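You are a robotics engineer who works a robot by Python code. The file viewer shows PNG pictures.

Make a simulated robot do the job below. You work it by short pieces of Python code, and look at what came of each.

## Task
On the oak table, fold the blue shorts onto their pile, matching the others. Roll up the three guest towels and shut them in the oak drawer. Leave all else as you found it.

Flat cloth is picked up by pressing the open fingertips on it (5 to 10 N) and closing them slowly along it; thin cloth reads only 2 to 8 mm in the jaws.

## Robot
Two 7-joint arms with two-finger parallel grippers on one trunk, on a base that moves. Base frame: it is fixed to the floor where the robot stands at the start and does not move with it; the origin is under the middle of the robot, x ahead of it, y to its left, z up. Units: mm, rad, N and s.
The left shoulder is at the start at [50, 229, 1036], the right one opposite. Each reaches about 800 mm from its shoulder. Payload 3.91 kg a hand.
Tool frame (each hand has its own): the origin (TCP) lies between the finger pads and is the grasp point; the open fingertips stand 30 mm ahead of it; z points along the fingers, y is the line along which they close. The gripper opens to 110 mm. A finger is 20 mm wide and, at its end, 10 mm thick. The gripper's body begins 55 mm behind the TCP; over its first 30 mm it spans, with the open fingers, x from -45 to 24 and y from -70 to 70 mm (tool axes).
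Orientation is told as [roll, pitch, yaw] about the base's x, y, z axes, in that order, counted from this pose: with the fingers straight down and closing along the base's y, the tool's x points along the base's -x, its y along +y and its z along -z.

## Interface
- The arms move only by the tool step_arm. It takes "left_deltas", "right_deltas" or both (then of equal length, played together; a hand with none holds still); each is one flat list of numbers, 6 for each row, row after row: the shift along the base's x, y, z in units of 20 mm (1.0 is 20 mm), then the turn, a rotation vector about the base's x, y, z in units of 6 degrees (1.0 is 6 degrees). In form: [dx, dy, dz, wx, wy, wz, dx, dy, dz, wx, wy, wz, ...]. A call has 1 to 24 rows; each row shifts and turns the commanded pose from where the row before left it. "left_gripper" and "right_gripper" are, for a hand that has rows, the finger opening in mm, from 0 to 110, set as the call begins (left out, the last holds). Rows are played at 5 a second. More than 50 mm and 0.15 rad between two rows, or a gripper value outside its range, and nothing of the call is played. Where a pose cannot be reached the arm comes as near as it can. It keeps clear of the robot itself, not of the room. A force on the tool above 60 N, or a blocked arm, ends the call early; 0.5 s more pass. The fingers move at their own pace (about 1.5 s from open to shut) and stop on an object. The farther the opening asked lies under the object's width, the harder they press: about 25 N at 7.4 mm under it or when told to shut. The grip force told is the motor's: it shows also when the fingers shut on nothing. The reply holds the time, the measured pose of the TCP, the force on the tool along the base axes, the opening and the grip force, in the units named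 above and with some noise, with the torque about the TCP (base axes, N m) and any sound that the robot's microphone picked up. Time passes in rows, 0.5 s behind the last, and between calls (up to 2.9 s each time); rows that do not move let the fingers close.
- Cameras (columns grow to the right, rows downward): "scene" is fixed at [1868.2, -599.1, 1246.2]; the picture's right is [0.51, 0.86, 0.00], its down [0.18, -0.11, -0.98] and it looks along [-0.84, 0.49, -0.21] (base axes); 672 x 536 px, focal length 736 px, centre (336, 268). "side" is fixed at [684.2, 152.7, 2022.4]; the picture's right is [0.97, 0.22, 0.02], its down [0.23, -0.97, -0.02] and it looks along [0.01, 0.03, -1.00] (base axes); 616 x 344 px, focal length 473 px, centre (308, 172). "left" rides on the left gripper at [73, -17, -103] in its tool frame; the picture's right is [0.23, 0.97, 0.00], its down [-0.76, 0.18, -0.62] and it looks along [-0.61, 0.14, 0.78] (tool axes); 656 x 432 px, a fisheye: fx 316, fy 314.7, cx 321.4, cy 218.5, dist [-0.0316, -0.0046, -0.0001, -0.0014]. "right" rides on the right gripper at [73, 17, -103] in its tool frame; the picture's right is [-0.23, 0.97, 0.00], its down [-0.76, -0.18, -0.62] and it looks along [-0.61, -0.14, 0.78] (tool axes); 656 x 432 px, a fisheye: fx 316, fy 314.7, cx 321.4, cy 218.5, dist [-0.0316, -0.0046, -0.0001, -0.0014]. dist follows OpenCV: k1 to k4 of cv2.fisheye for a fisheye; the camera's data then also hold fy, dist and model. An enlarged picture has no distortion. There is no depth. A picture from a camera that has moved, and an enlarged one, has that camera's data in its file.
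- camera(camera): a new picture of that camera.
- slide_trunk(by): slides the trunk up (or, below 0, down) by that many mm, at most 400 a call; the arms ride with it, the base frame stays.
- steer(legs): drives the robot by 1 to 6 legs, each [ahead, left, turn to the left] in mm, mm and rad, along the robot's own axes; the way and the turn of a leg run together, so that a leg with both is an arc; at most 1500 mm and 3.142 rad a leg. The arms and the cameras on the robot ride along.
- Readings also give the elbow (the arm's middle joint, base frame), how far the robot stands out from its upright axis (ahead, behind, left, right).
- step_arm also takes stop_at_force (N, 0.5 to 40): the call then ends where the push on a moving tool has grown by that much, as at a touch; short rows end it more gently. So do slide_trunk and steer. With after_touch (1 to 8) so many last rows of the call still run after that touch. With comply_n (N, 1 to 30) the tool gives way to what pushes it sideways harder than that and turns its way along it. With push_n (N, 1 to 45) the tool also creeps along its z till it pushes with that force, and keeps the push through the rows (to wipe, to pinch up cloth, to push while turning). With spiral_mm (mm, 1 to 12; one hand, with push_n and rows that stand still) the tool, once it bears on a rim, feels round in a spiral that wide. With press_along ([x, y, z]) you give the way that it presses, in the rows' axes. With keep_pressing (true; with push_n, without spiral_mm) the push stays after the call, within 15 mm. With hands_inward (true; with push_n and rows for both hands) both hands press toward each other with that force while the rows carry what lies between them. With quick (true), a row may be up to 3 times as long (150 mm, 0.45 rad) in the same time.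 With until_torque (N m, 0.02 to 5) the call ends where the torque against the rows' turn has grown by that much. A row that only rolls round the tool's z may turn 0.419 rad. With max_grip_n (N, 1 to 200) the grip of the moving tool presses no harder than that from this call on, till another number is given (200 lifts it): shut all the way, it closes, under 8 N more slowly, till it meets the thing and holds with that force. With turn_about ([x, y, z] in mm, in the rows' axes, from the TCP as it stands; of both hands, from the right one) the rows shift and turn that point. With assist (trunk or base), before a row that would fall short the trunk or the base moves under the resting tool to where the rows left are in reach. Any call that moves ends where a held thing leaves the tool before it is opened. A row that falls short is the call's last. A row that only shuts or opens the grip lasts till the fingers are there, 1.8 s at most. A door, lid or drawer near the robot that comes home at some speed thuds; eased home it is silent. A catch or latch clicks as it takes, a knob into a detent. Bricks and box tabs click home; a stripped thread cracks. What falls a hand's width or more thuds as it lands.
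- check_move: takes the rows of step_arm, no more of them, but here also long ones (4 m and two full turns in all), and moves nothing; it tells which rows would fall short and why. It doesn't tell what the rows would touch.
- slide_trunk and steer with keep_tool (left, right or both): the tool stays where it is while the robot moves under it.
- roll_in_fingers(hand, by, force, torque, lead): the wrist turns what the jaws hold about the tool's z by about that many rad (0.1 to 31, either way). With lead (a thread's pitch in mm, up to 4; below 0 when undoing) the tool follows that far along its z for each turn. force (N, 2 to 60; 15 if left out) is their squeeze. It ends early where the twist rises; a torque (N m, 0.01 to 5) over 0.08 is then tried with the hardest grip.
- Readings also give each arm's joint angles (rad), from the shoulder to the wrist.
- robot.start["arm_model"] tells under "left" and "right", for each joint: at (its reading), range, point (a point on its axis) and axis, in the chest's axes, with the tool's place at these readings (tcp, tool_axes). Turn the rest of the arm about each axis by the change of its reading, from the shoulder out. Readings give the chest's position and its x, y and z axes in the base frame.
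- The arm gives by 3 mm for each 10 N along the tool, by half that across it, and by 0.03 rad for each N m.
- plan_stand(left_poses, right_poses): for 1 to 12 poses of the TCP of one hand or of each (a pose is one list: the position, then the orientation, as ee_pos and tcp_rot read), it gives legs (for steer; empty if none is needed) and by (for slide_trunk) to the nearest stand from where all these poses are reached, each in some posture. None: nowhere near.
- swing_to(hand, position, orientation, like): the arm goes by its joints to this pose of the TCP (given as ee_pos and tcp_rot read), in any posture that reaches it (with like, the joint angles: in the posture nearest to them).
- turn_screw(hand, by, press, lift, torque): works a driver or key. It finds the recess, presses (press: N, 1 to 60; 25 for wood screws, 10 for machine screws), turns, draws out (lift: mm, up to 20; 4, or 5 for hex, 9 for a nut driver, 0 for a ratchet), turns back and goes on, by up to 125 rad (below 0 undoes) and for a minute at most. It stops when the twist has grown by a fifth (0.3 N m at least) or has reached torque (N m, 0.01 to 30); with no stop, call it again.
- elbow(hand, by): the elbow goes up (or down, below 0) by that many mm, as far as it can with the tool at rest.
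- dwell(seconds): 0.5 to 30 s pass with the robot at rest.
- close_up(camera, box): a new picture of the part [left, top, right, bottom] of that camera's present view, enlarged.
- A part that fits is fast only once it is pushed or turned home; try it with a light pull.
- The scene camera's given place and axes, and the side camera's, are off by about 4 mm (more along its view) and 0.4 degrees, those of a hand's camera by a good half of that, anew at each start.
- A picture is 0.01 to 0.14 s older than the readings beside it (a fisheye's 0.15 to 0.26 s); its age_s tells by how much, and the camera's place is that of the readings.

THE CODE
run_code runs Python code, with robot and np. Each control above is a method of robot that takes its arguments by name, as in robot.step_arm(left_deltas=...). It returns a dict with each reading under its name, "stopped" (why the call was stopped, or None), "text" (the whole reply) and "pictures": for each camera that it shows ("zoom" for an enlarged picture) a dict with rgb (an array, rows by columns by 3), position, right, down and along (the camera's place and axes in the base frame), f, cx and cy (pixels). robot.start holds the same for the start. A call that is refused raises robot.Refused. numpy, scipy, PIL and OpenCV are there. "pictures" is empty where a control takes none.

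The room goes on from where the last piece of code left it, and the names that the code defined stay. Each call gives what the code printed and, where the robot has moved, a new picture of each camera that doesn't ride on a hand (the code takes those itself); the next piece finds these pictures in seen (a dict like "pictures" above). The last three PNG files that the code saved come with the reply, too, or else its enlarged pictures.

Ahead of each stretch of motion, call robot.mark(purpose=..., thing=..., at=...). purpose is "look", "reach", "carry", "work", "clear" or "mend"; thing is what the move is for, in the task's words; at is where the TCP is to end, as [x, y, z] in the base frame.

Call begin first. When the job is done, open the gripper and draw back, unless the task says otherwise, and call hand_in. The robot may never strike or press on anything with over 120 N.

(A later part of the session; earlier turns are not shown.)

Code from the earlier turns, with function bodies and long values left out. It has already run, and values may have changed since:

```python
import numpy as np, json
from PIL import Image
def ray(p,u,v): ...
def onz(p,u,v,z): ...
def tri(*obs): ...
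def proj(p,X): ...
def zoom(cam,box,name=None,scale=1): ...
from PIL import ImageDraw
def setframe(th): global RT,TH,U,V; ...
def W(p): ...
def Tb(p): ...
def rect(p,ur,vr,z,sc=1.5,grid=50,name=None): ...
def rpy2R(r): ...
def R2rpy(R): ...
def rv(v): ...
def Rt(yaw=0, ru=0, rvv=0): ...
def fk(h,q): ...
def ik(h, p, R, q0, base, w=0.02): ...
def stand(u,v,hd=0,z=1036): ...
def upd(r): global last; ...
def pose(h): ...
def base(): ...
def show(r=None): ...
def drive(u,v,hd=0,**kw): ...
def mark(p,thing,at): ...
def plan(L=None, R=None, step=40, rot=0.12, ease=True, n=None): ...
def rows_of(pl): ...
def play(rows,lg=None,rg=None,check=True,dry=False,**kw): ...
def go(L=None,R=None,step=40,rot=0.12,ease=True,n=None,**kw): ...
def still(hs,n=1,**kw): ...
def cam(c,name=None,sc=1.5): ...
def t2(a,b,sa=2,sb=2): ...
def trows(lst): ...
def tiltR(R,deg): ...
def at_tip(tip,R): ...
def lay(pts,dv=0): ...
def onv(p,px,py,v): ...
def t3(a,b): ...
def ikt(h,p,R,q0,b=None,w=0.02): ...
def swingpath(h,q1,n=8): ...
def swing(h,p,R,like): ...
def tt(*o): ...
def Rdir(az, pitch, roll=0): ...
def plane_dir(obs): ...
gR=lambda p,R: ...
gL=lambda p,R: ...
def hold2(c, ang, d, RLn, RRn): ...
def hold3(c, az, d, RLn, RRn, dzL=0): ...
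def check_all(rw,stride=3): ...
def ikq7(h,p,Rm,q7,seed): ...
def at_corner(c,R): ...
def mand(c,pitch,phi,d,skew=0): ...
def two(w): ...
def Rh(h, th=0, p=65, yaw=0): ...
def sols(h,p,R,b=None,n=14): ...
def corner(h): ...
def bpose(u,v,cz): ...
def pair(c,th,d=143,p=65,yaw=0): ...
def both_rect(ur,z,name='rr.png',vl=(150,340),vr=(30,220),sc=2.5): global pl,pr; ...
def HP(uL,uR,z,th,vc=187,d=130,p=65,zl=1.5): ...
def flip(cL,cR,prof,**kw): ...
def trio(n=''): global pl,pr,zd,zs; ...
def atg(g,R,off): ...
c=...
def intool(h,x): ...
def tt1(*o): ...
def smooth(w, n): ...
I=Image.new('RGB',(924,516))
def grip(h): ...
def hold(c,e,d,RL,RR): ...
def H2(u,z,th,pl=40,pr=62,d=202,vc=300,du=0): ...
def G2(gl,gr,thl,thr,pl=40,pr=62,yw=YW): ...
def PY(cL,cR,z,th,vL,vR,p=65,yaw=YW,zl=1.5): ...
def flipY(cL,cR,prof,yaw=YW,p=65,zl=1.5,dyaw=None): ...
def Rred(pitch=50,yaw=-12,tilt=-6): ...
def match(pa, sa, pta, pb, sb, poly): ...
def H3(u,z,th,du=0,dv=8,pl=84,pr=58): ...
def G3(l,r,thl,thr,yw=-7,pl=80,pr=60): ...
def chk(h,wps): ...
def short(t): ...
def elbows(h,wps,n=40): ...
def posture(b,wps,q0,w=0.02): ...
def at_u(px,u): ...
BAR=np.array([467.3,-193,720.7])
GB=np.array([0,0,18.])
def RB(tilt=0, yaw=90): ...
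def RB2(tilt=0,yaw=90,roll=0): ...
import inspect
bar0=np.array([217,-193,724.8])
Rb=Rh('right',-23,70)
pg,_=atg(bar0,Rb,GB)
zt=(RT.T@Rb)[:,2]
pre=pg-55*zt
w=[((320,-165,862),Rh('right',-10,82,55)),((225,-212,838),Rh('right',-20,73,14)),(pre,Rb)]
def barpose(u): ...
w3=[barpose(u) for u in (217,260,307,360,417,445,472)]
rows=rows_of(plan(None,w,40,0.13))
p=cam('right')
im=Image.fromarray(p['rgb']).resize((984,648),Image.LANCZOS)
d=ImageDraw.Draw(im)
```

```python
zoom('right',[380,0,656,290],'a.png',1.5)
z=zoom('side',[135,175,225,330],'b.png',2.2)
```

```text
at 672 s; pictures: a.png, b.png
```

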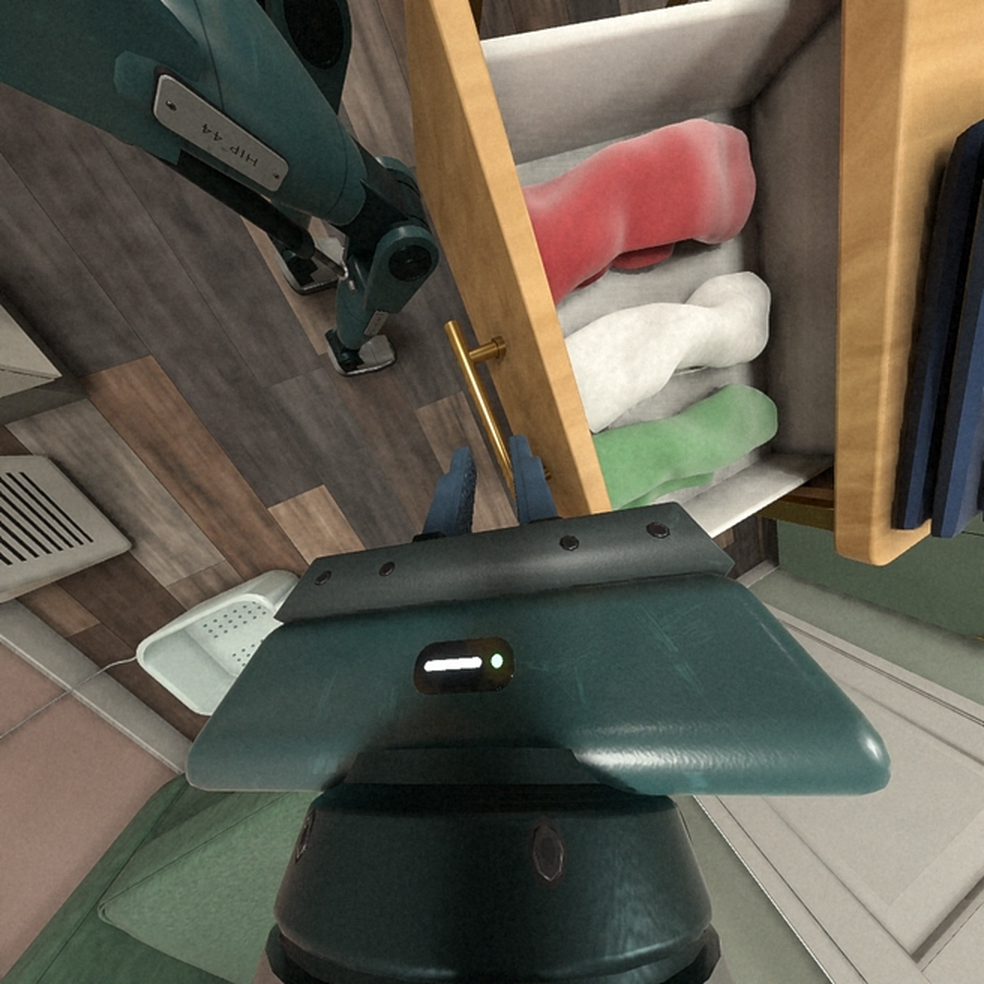

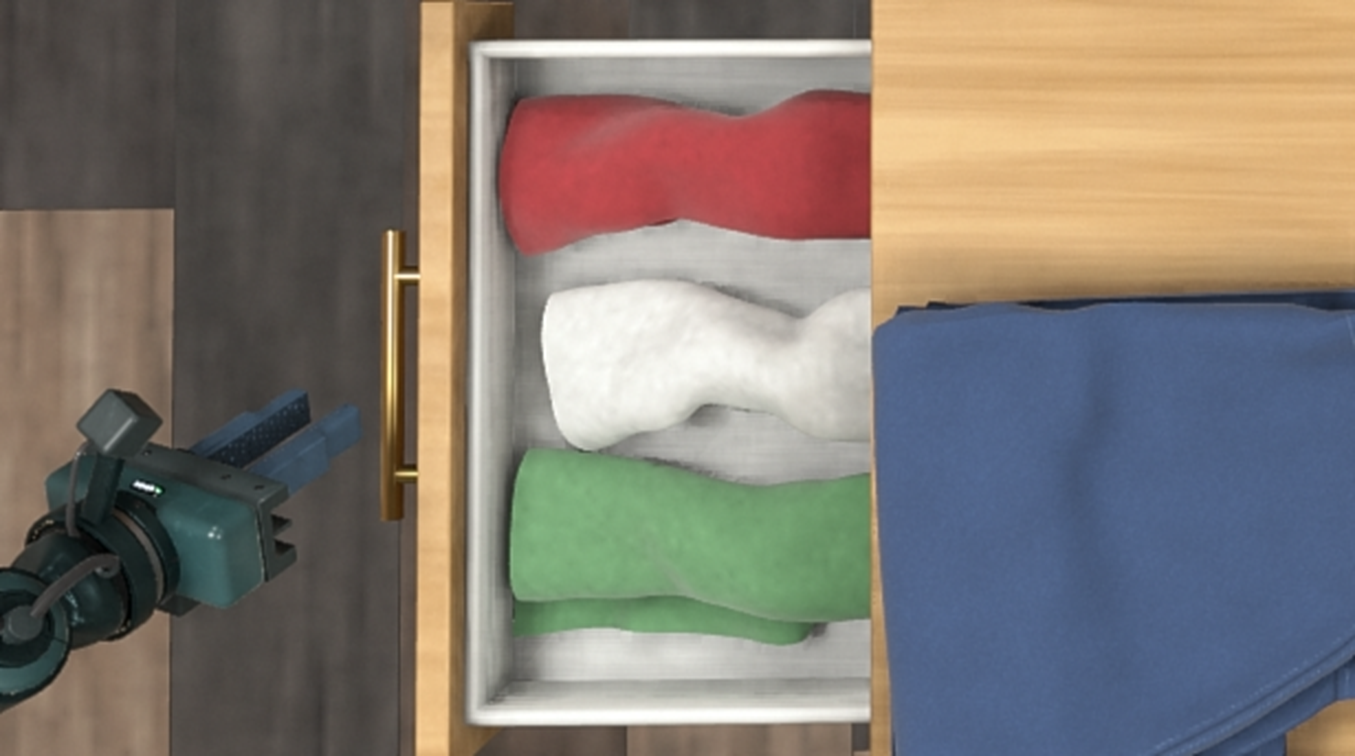

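```python
r=go(R=[(pg,Rb)],step=20)
show()
mark('work','oak drawer',barpose(472)[0])
w3=[barpose(u) for u in (240,270,307,345,380,417,447)]
rows=smooth(dict(R=w3),20)
print(np.linalg.norm(rows['right'][:,:3],axis=1).max()*20)
r=play(rows)
show()
cam('right','a.png')
z=zoom('side',[150,165,280,340],'b.png',1.5)
```

```text
L [490.8 521.  999.6] z [ 0.17 -0.63 -0.76] y [-0.98 -0.15 -0.09] F [-0.6  0.   0.3] w 47.6 g 0.1 q [ 1.7   1.47 -1.62  2.18 -1.07  1.06 -1.03]
R [ 210.1 -198.9  740.6] z [ 0.37  0.34 -0.86] y [ 0.92 -0.    0.39] F [ 1.1 -0.1 -0.2] w 24.2 g 0.1 q [ 1.45  2.35 -2.34  1.9  -0.98  0.67 -2.48]
base [118.  287.7] 0.1 chest z 1118.2 t 673.6 stopped None
  >> right joints allow a turn about the tool's z of: [6.283, -0.698] | stops so far: 1
21.42217266563085
L [490.8 521.  999.7] z [ 0.17 -0.63 -0.76] y [-0.98 -0.15 -0.09] F [-0.4  0.3  0.3] w 47.6 g 0.1 q [ 1.7   1.47 -1.62  2.18 -1.07  1.05 -1.04]
R [ 435.9 -199.7  732.6] z [ 0.63  0.34 -0.69] y [0.74 0.   0.68] F [-0.8  0.8 -1.8] w 24.8 g 1.9 q [ 2.51  2.46 -2.56  1.68 -1.55  0.97 -2.18]
base [118.  287.8] 0.1 chest z 1118.9 t 678.1 stopped None
  >> right joints allow a turn about the tool's z of: [5.061, -0.698] | stops so far: 1
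at 678 s; pictures: scene, side, a.png, b.png
```

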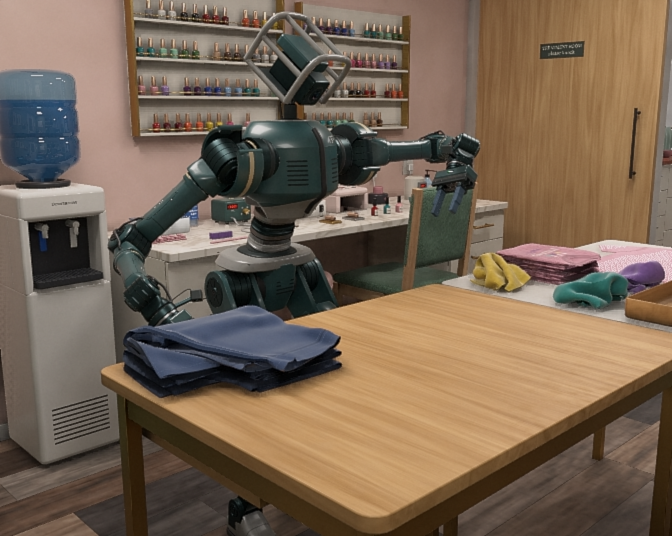

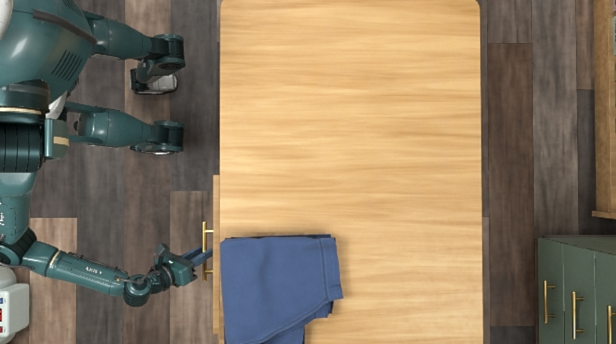

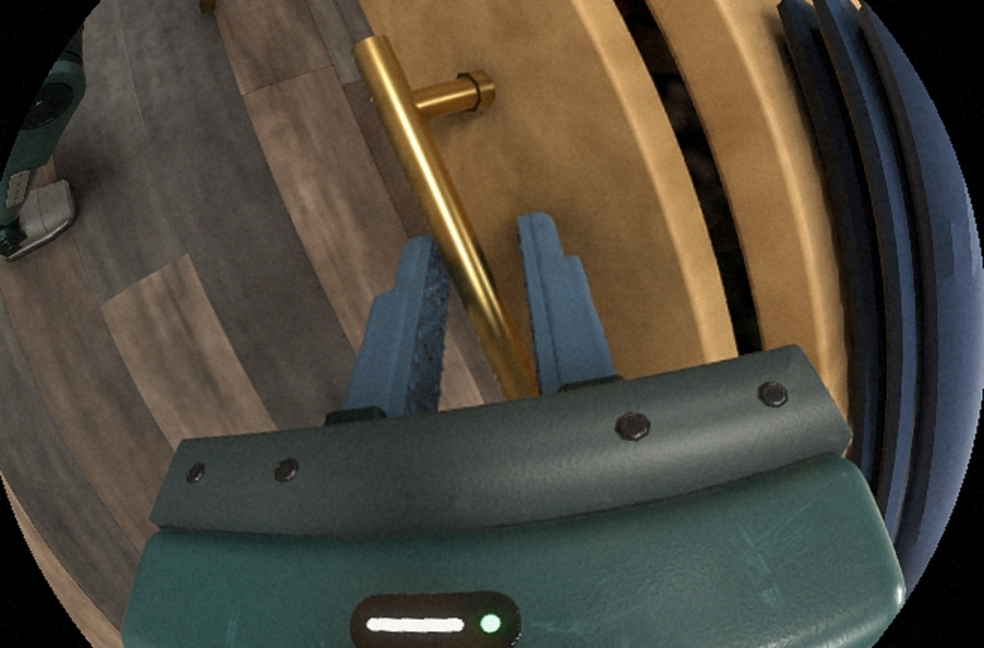

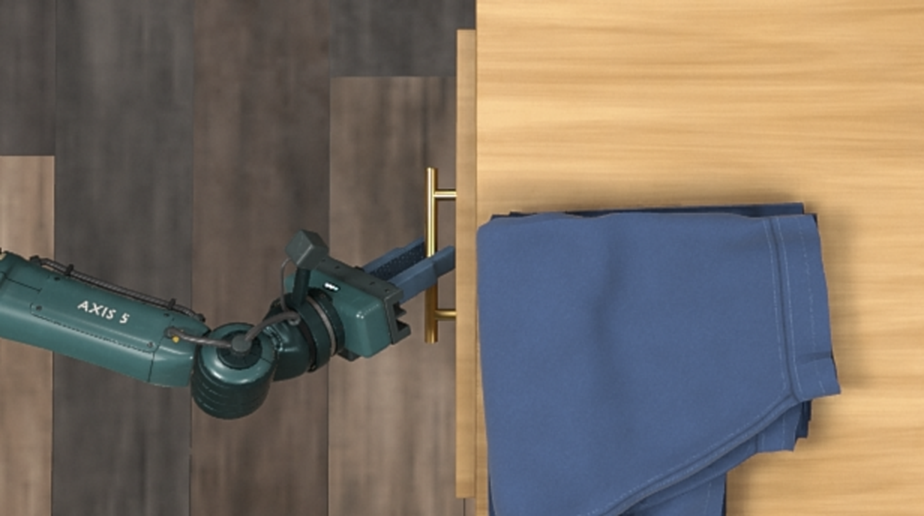

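```python
r=go(R=[barpose(467),barpose(484)],step=3.5,ease=False,stop_at_force=8)
show()
p=cam('right','a.png')
z=zoom('side',[150,165,280,340],'b.png',1.5)
```

```text
L [490.9 520.8 999.5] z [ 0.17 -0.63 -0.76] y [-0.98 -0.15 -0.09] F [-0.2 -0.1  0.1] w 47.6 g 0.1 q [ 1.7   1.47 -1.62  2.18 -1.07  1.05 -1.03]
R [ 462.4 -198.7  731.2] z [ 0.66  0.34 -0.67] y [0.71 0.   0.7 ] F [-1.9  0.3 -4.4] w 25.1 g 2.3 q [ 2.67  2.54 -2.56  1.63 -1.66  1.06 -2.19]
base [118.1 287.8] 0.1 chest z 1118.8 t 680.8 stopped stopped in row 11 (right hand): the force on the tool changed by as much as was asked; the commanded pose now lies on the row's line, as far along as the tool got
  >> right joints allow a turn about the tool's z of: [5.061, -0.698] | heard: click | stops so far: 1 | stopped in row 11 (right hand): the force on the tool changed by as much as was asked; the commanded pose now lies on the row's line, as far along as the tool got
at 681 s; pictures: scene, side, a.png, b.png
```

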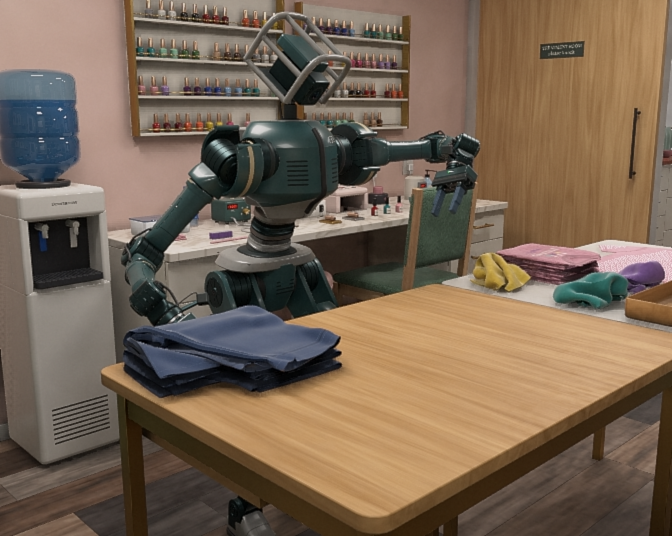

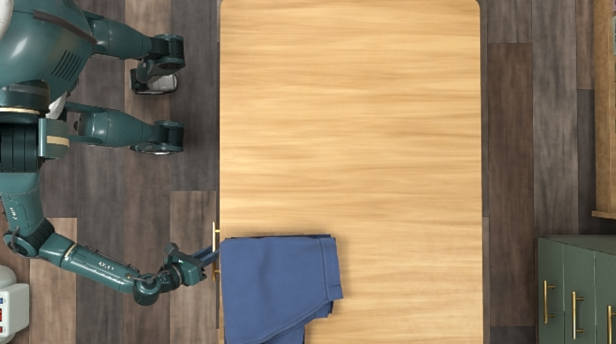

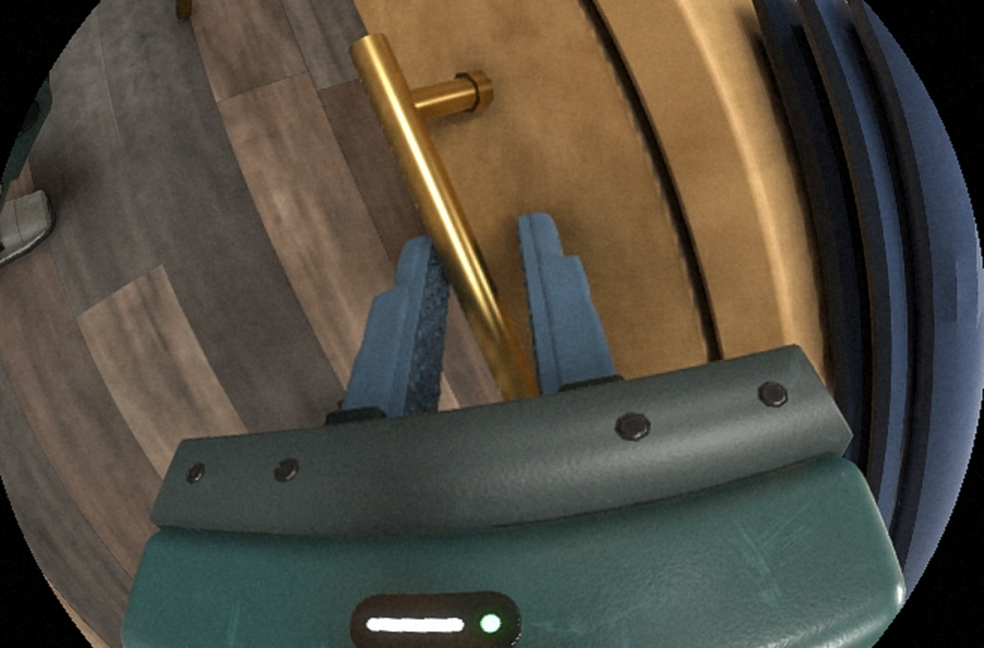

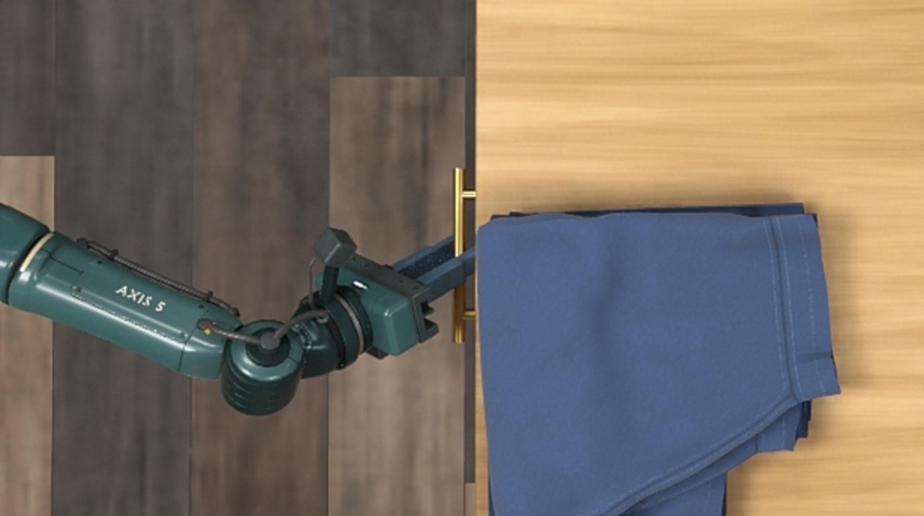

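```python
p0,R0=pose('right');A=RT.T@R0;zt=A[:,2];yt=A[:,1]
w=[(p0-5*yt-6*zt,R0),(p0-6*yt-42*zt,R0)]
w2=[(np.array([330,-240,850.]),Rh('right',-35,70))]
print(short(chk('right',w+w2)))
mark('clear','oak drawer',w2[0][0])
r=go(R=w,step=14,ease=False)
r=go(R=w2,step=35,rg=100)
show()
p=cam('right','a.png')
s0=robot.start['pictures']['side']['rgb'];s1=cam('side')['rgb']
c=lambda a:Image.fromarray(a[200:300,190:250]).resize((480,800),Image.BICUBIC)
I=Image.new('RGB',(970,800));I.paste(c(s0),(0,0));I.paste(c(s1),(490,0));I.save('b.png')
```

```text
1, 2, 3 joint 1, 2, 3 at its end (1 
Traceback (most recent call last):
  File "code289", line 6, in <module>
    r=go(R=w,step=14,ease=False)
  File "code7", line 64, in go
    return play(rows_of(plan(L,R,step,rot,ease,n)),**kw)
  File "code7", line 56, in play
    if 'every row is in reach' not in t: raise RuntimeError('not played: '+t)
                                         ^^^^^^^^^^^^^^^^^^^^^^^^^^^^^^^^^^^^
RuntimeError: not played: right hand would fall short: row 7, 8, 9, 10, 11, 12, 13 (row 7: joint 1, 2, 3 at its end (1 is at the shoulder); short by 2.0 mm and 0.052 rad; another posture of the arm reaches the last pose; with assist the robot looks for a place from which the rows are in reach)
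at 681 s; pictures: scene, side
```

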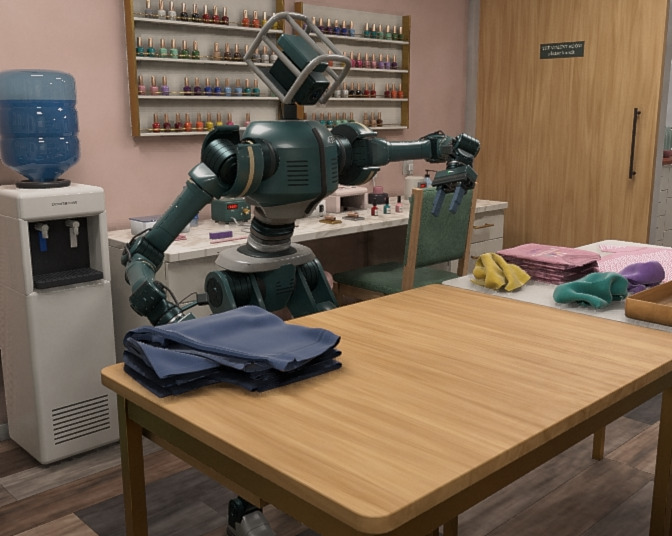

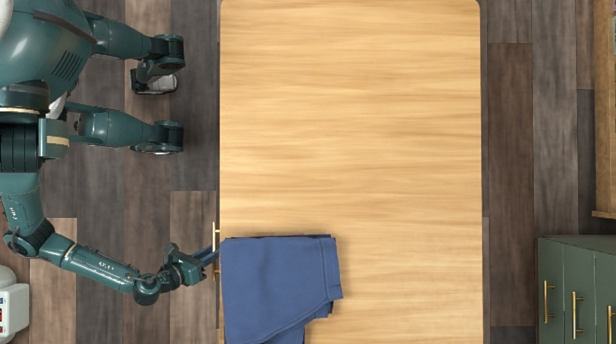

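```python
rows=rows_of(plan(None,w,14,0.12,False));print(rows['right'].round(2))
print(robot.check_move(right_deltas=[float(x) for x in rows['right'].ravel()])['text'])
print([j['range'] for j in robot.start['arm_model']['right']['joints']] if 'joints' in robot.start['arm_model']['right'] else robot.start['arm_model']['right'])
show()
```

```text
[[-0.   -0.    0.   -0.64  0.11  0.92]
 [-0.   -0.    0.   -0.64  0.11  0.92]
 [-0.01 -0.    0.   -0.64  0.11  0.92]
 [-0.01 -0.01  0.   -0.64  0.11  0.92]
 [-0.01 -0.01  0.   -0.64  0.11  0.92]
 [-0.02 -0.01  0.   -0.64  0.11  0.92]
 [-0.02 -0.01  0.   -0.64  0.11  0.92]
 [-0.03 -0.01  0.   -0.64  0.11  0.92]
 [-0.03 -0.02  0.   -0.64  0.11  0.92]
 [-0.04 -0.02  0.   -0.64  0.11  0.92]
 [-0.04 -0.02  0.   -0.64  0.11  0.92]
 [-0.05 -0.03  0.   -0.64  0.11  0.92]
 [-0.05 -0.03  0.   -0.64  0.11  0.92]
 [-0.28 -0.22  0.26 -0.25  0.04  0.36]
 [-0.4  -0.33  0.45  0.    0.    0.  ]
 [-0.4  -0.33  0.45  0.    0.    0.  ]]
right hand would fall short: row 7, 8, 9, 10, 11, 12, 13 (row 7: joint 1, 2, 3 at its end (1 is at the shoulder); short by 2.0 mm and 0.052 rad; another posture of the arm reaches the last pose; with assist the robot looks for a place from which the rows are in reach)
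{'at': [1.66941, 0.18274, -1.22836, 1.33989, -1.55526, 1.94779, -1.97013], 'range': [[-1.15192, 2.96706], [-0.40143, 2.56563], [-2.56563, 2.56563], [0.03491, 2.51327], [-2.86234, 2.86234], [-2.00713, 2.00713], [-3.00197, 3.00197]], 'point': [[50.0, -164.6, 0.0], [50.0, -229.0, 0.0], [141.0, -245.9, 9.0], [356.1, -266.8, 37.1], [408.9, -192.0, 72.3], [481.8, -16.5, 146.5], [481.7, -16.7, 91.5]], 'axis': [[0.0, -1.0, 0.0], [0.0985, 0.0, -0.9951], [0.9786, -0.1816, 0.0969], [-0.1535, -0.3301, 0.9314], [0.3576, 0.8601, 0.3638], [-0.9235, 0.3837, 0.0005], [-0.0022, -0.004, -1.0]], 'slides': [False, False, False, False, False, False, False], 'tcp': [481.4, -17.3, -43.5], 'tool_axes': [[-1.0, -0.0056, 0.0023], [-0.0056, 1.0, -0.004], [-0.0022, -0.004, -1.0]]}
L [490.9 520.8 999.5] z [-0.29  0.01 -0.96] y [-0.19  0.98  0.07] F [-0.2 -0.1  0.1] w 47.6 g 0.1 q [ 1.7   1.47 -1.62  2.18 -1.07  1.05 -1.03]
R [ 462.4 -198.7  731.2] z [ 0.86 -0.37 -0.34] y [-0.27 -0.91  0.32] F [-1.9  0.3 -4.4] w 25.1 g 2.3 q [ 2.67  2.54 -2.56  1.63 -1.66  1.06 -2.19]
base [118.1 287.8] 0.1 chest z 1118.8 t 680.8 stopped stopped in row 11 (right hand): the force on the tool changed by as much as was asked; the commanded pose now lies on the row's line, as far along as the tool got
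  >> right joints allow a turn about the tool's z of: [5.061, -0.698] | heard: click | stops so far: 1 | stopped in row 11 (right hand): the force on the tool changed by as much as was asked; the commanded pose now lies on the row's line, as far along as the tool got
at 681 s; pictures: scene, side
```

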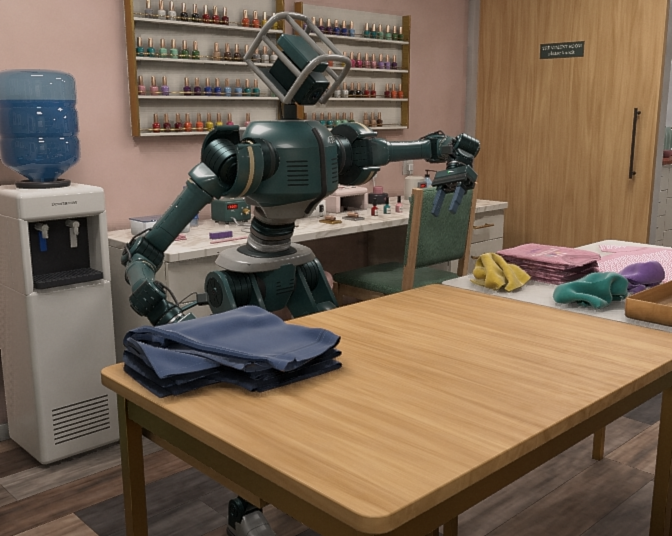

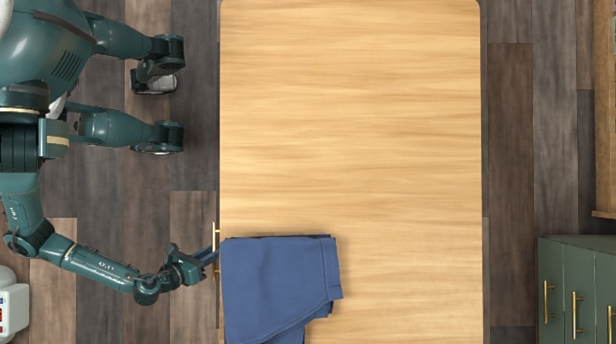

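```python
R0=np.diag([-1.,1,-1])
show()
```

```text
L [490.9 520.8 999.5] z [ 0.16 -0.64 -0.75] y [-0.98 -0.01 -0.21] F [-0.2 -0.1  0.1] w 47.6 g 0.1 q [ 1.7   1.47 -1.62  2.18 -1.07  1.05 -1.03]
R [ 462.4 -198.7  731.2] z [ 0.66  0.35 -0.67] y [ 0.74 -0.17  0.65] F [-1.9  0.3 -4.4] w 25.1 g 2.3 q [ 2.67  2.54 -2.56  1.63 -1.66  1.06 -2.19]
base [118.1 287.8] 0.1 chest z 1118.8 t 680.8 stopped stopped in row 11 (right hand): the force on the tool changed by as much as was asked; the commanded pose now lies on the row's line, as far along as the tool got
  >> right joints allow a turn about the tool's z of: [5.061, -0.698] | heard: click | stops so far: 1 | stopped in row 11 (right hand): the force on the tool changed by as much as was asked; the commanded pose now lies on the row's line, as far along as the tool got
at 681 s; pictures: none, as the robot has not moved
```

```python
pa,Ra_=pose('right');Am=RT.T@Ra_;zt=Am[:,2];yt=Am[:,1]
w=[(pa-4*yt-6*zt,Ra_),(pa-5*yt-45*zt,Ra_)]
w2=[(np.array([335,-245,850.]),Ra_)]
t=chk('right',w+w2);print(short(t))
rows=rows_of(plan(None,w,14,0.12,False));print(rows['right'].round(2))
assert 'every row is in reach' in t
mark('clear','oak drawer',w2[0][0])
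r=play(rows)
r=go(R=w2,step=35,rg=100)
show()
p=cam('right','a.png')
s0=robot.start['pictures']['side']['rgb'];s1=cam('side')['rgb']
crop_=lambda a:Image.fromarray(a[200:300,190:250]).resize((480,800),Image.BICUBIC)
I_=Image.new('RGB',(970,800));I_.paste(crop_(s0),(0,0));I_.paste(crop_(s1),(490,0));I_.save('b.png')
```

```text
OK
[[-0.51 -0.25  0.15  0.    0.    0.  ]
 [-0.42 -0.28  0.3   0.    0.    0.  ]
 [-0.32 -0.28  0.41  0.    0.    0.  ]
 [-0.21 -0.28  0.48  0.    0.    0.  ]]
L [490.9 520.8 999.5] z [ 0.16 -0.64 -0.75] y [-0.98 -0.   -0.21] F [-0.5  0.1  0.6] w 47.6 g 0.1 q [ 1.7   1.47 -1.62  2.18 -1.07  1.05 -1.04]
R [ 335.4 -244.9  850. ] z [ 0.67  0.35 -0.66] y [ 0.74 -0.18  0.65] F [ 0.5  0.2 -0.2] w 99.6 g 0.0 q [ 1.87  2.43 -2.07  1.86 -1.04  0.98 -2.36]
base [118.  287.7] 0.1 chest z 1119.8 t 683.6 stopped None
  >> right joints allow a turn about the tool's z of: [6.283, -0.698] | stops so far: 1
at 684 s; pictures: scene, side, a.png, b.png
```

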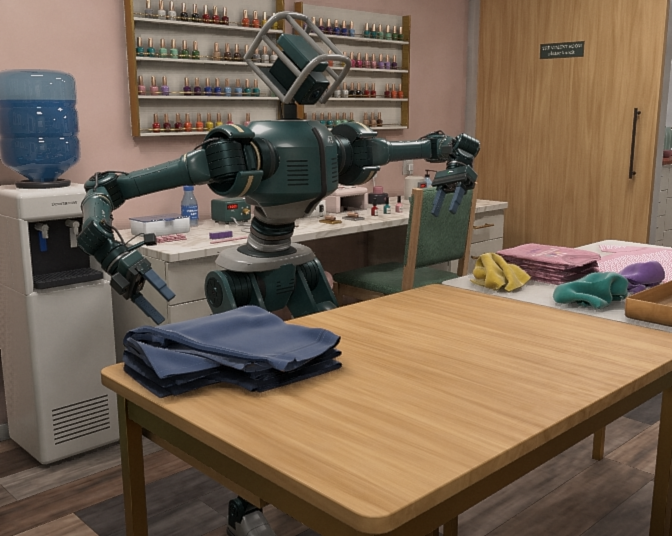

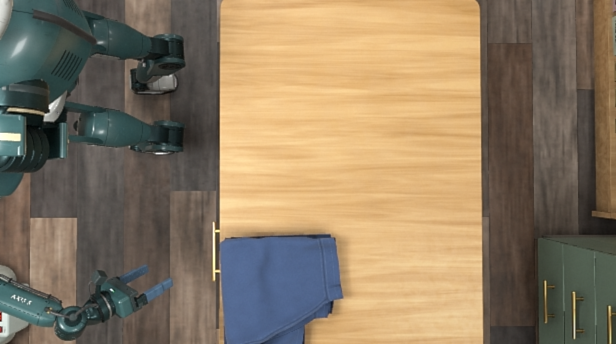

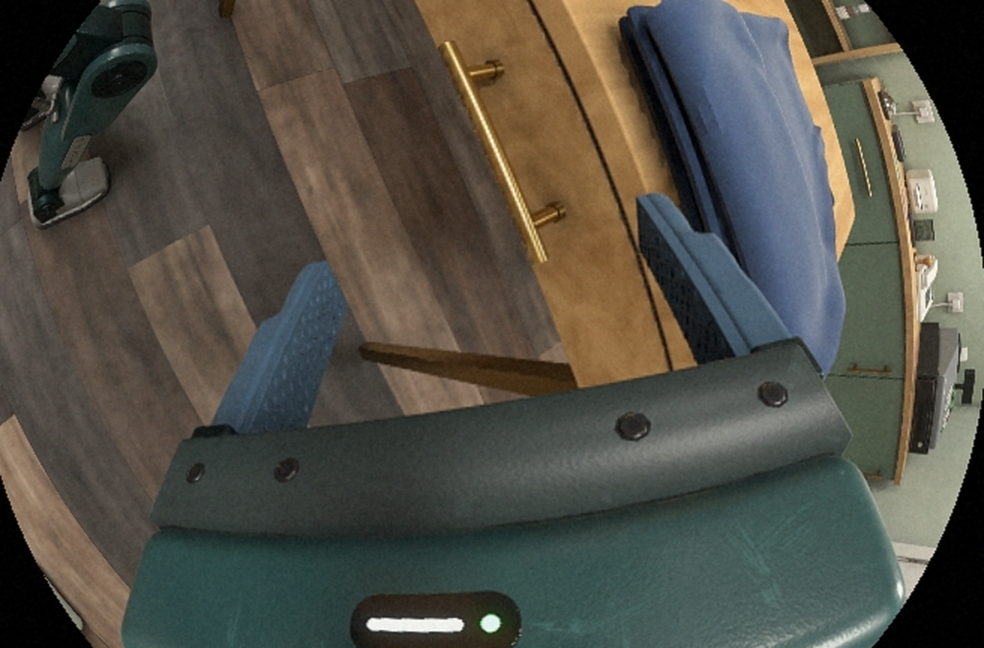

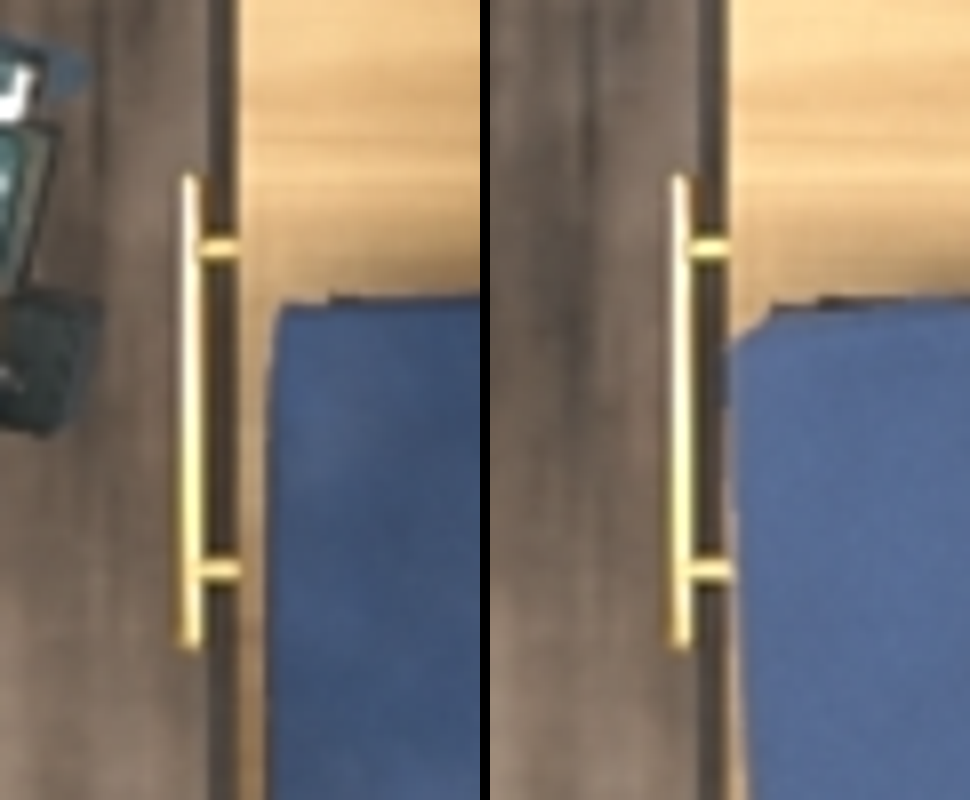

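```python
a0=robot.start['pictures']['scene']['rgb'];a1=cam('scene')['rgb']
Image.fromarray(np.hstack([a0,a1])).save('a.png')
Image.fromarray(np.vstack([s0,s1])).resize((924,1032),Image.LANCZOS).save('b.png')
zoom('scene',[100,280,360,420],'c.png',1.5)
```

```text
at 684 s; pictures: a.png, b.png, c.png
```

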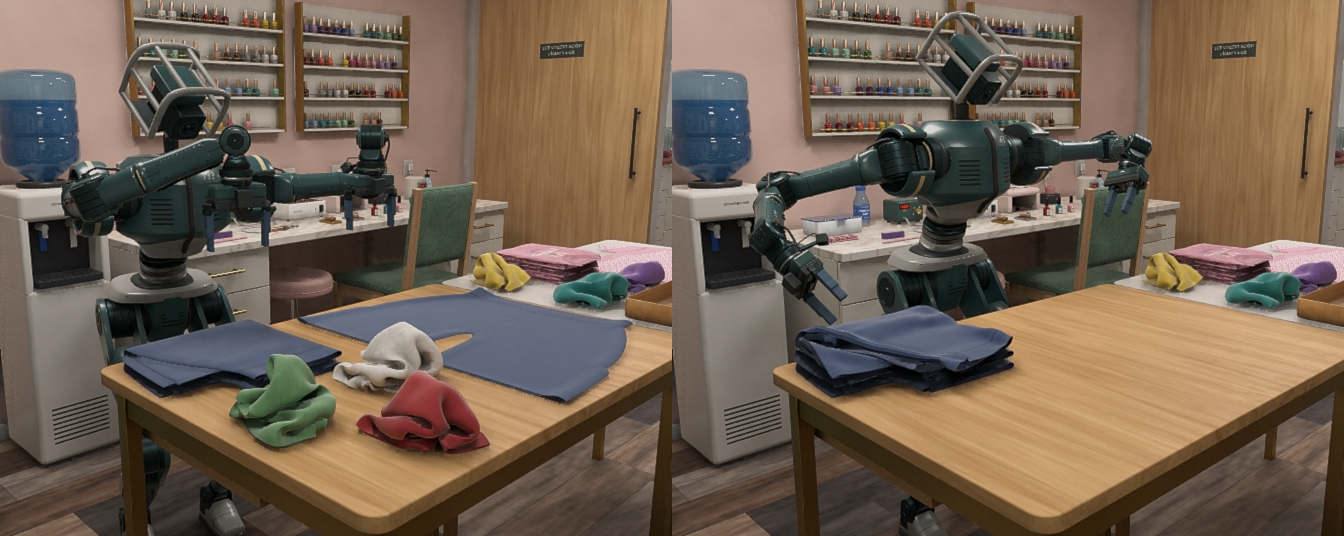

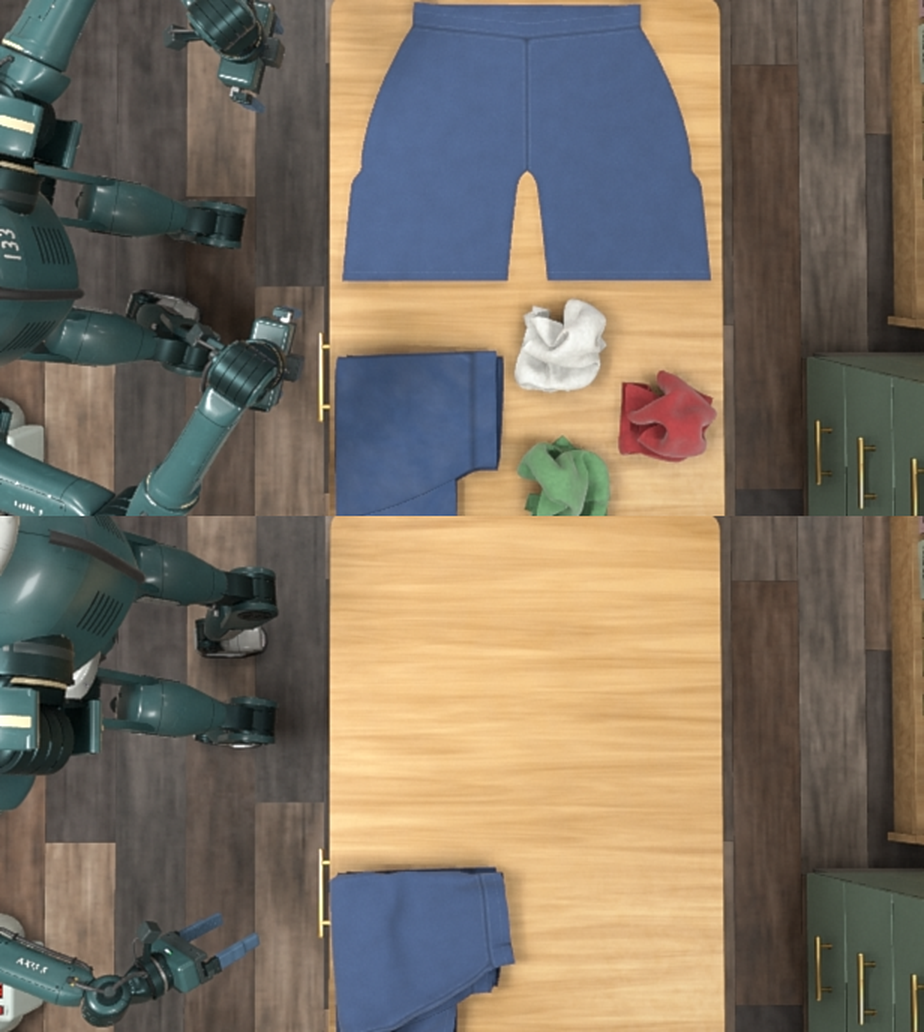

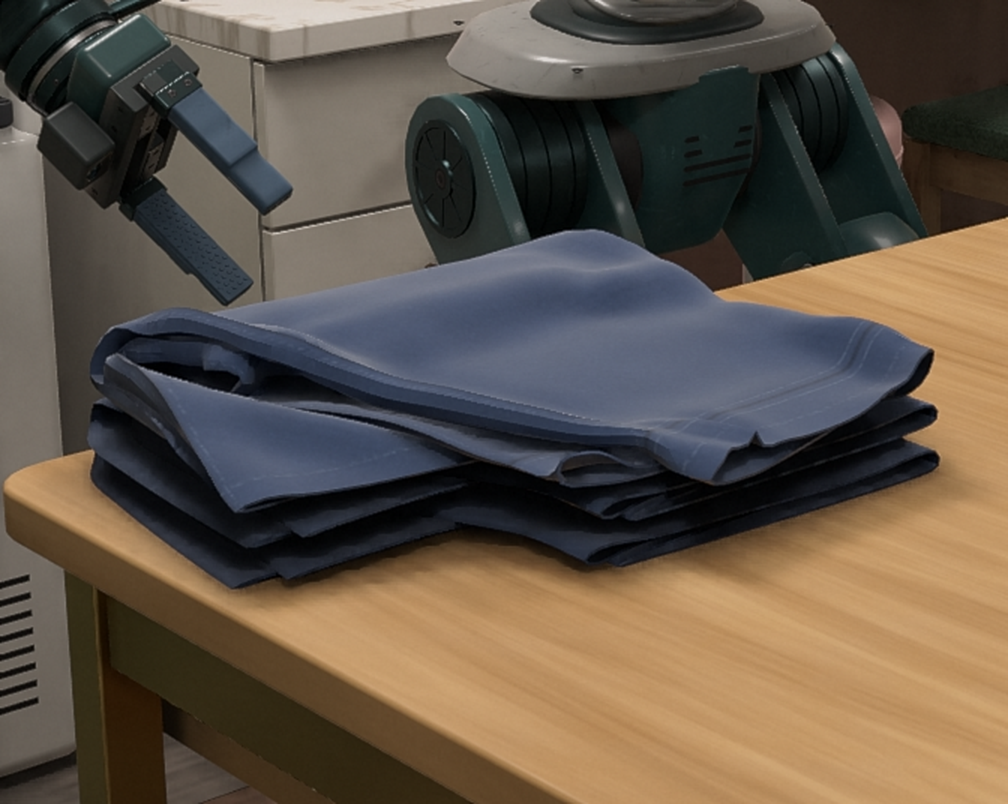

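Request:
hand_in()

```text
Handed in.
```

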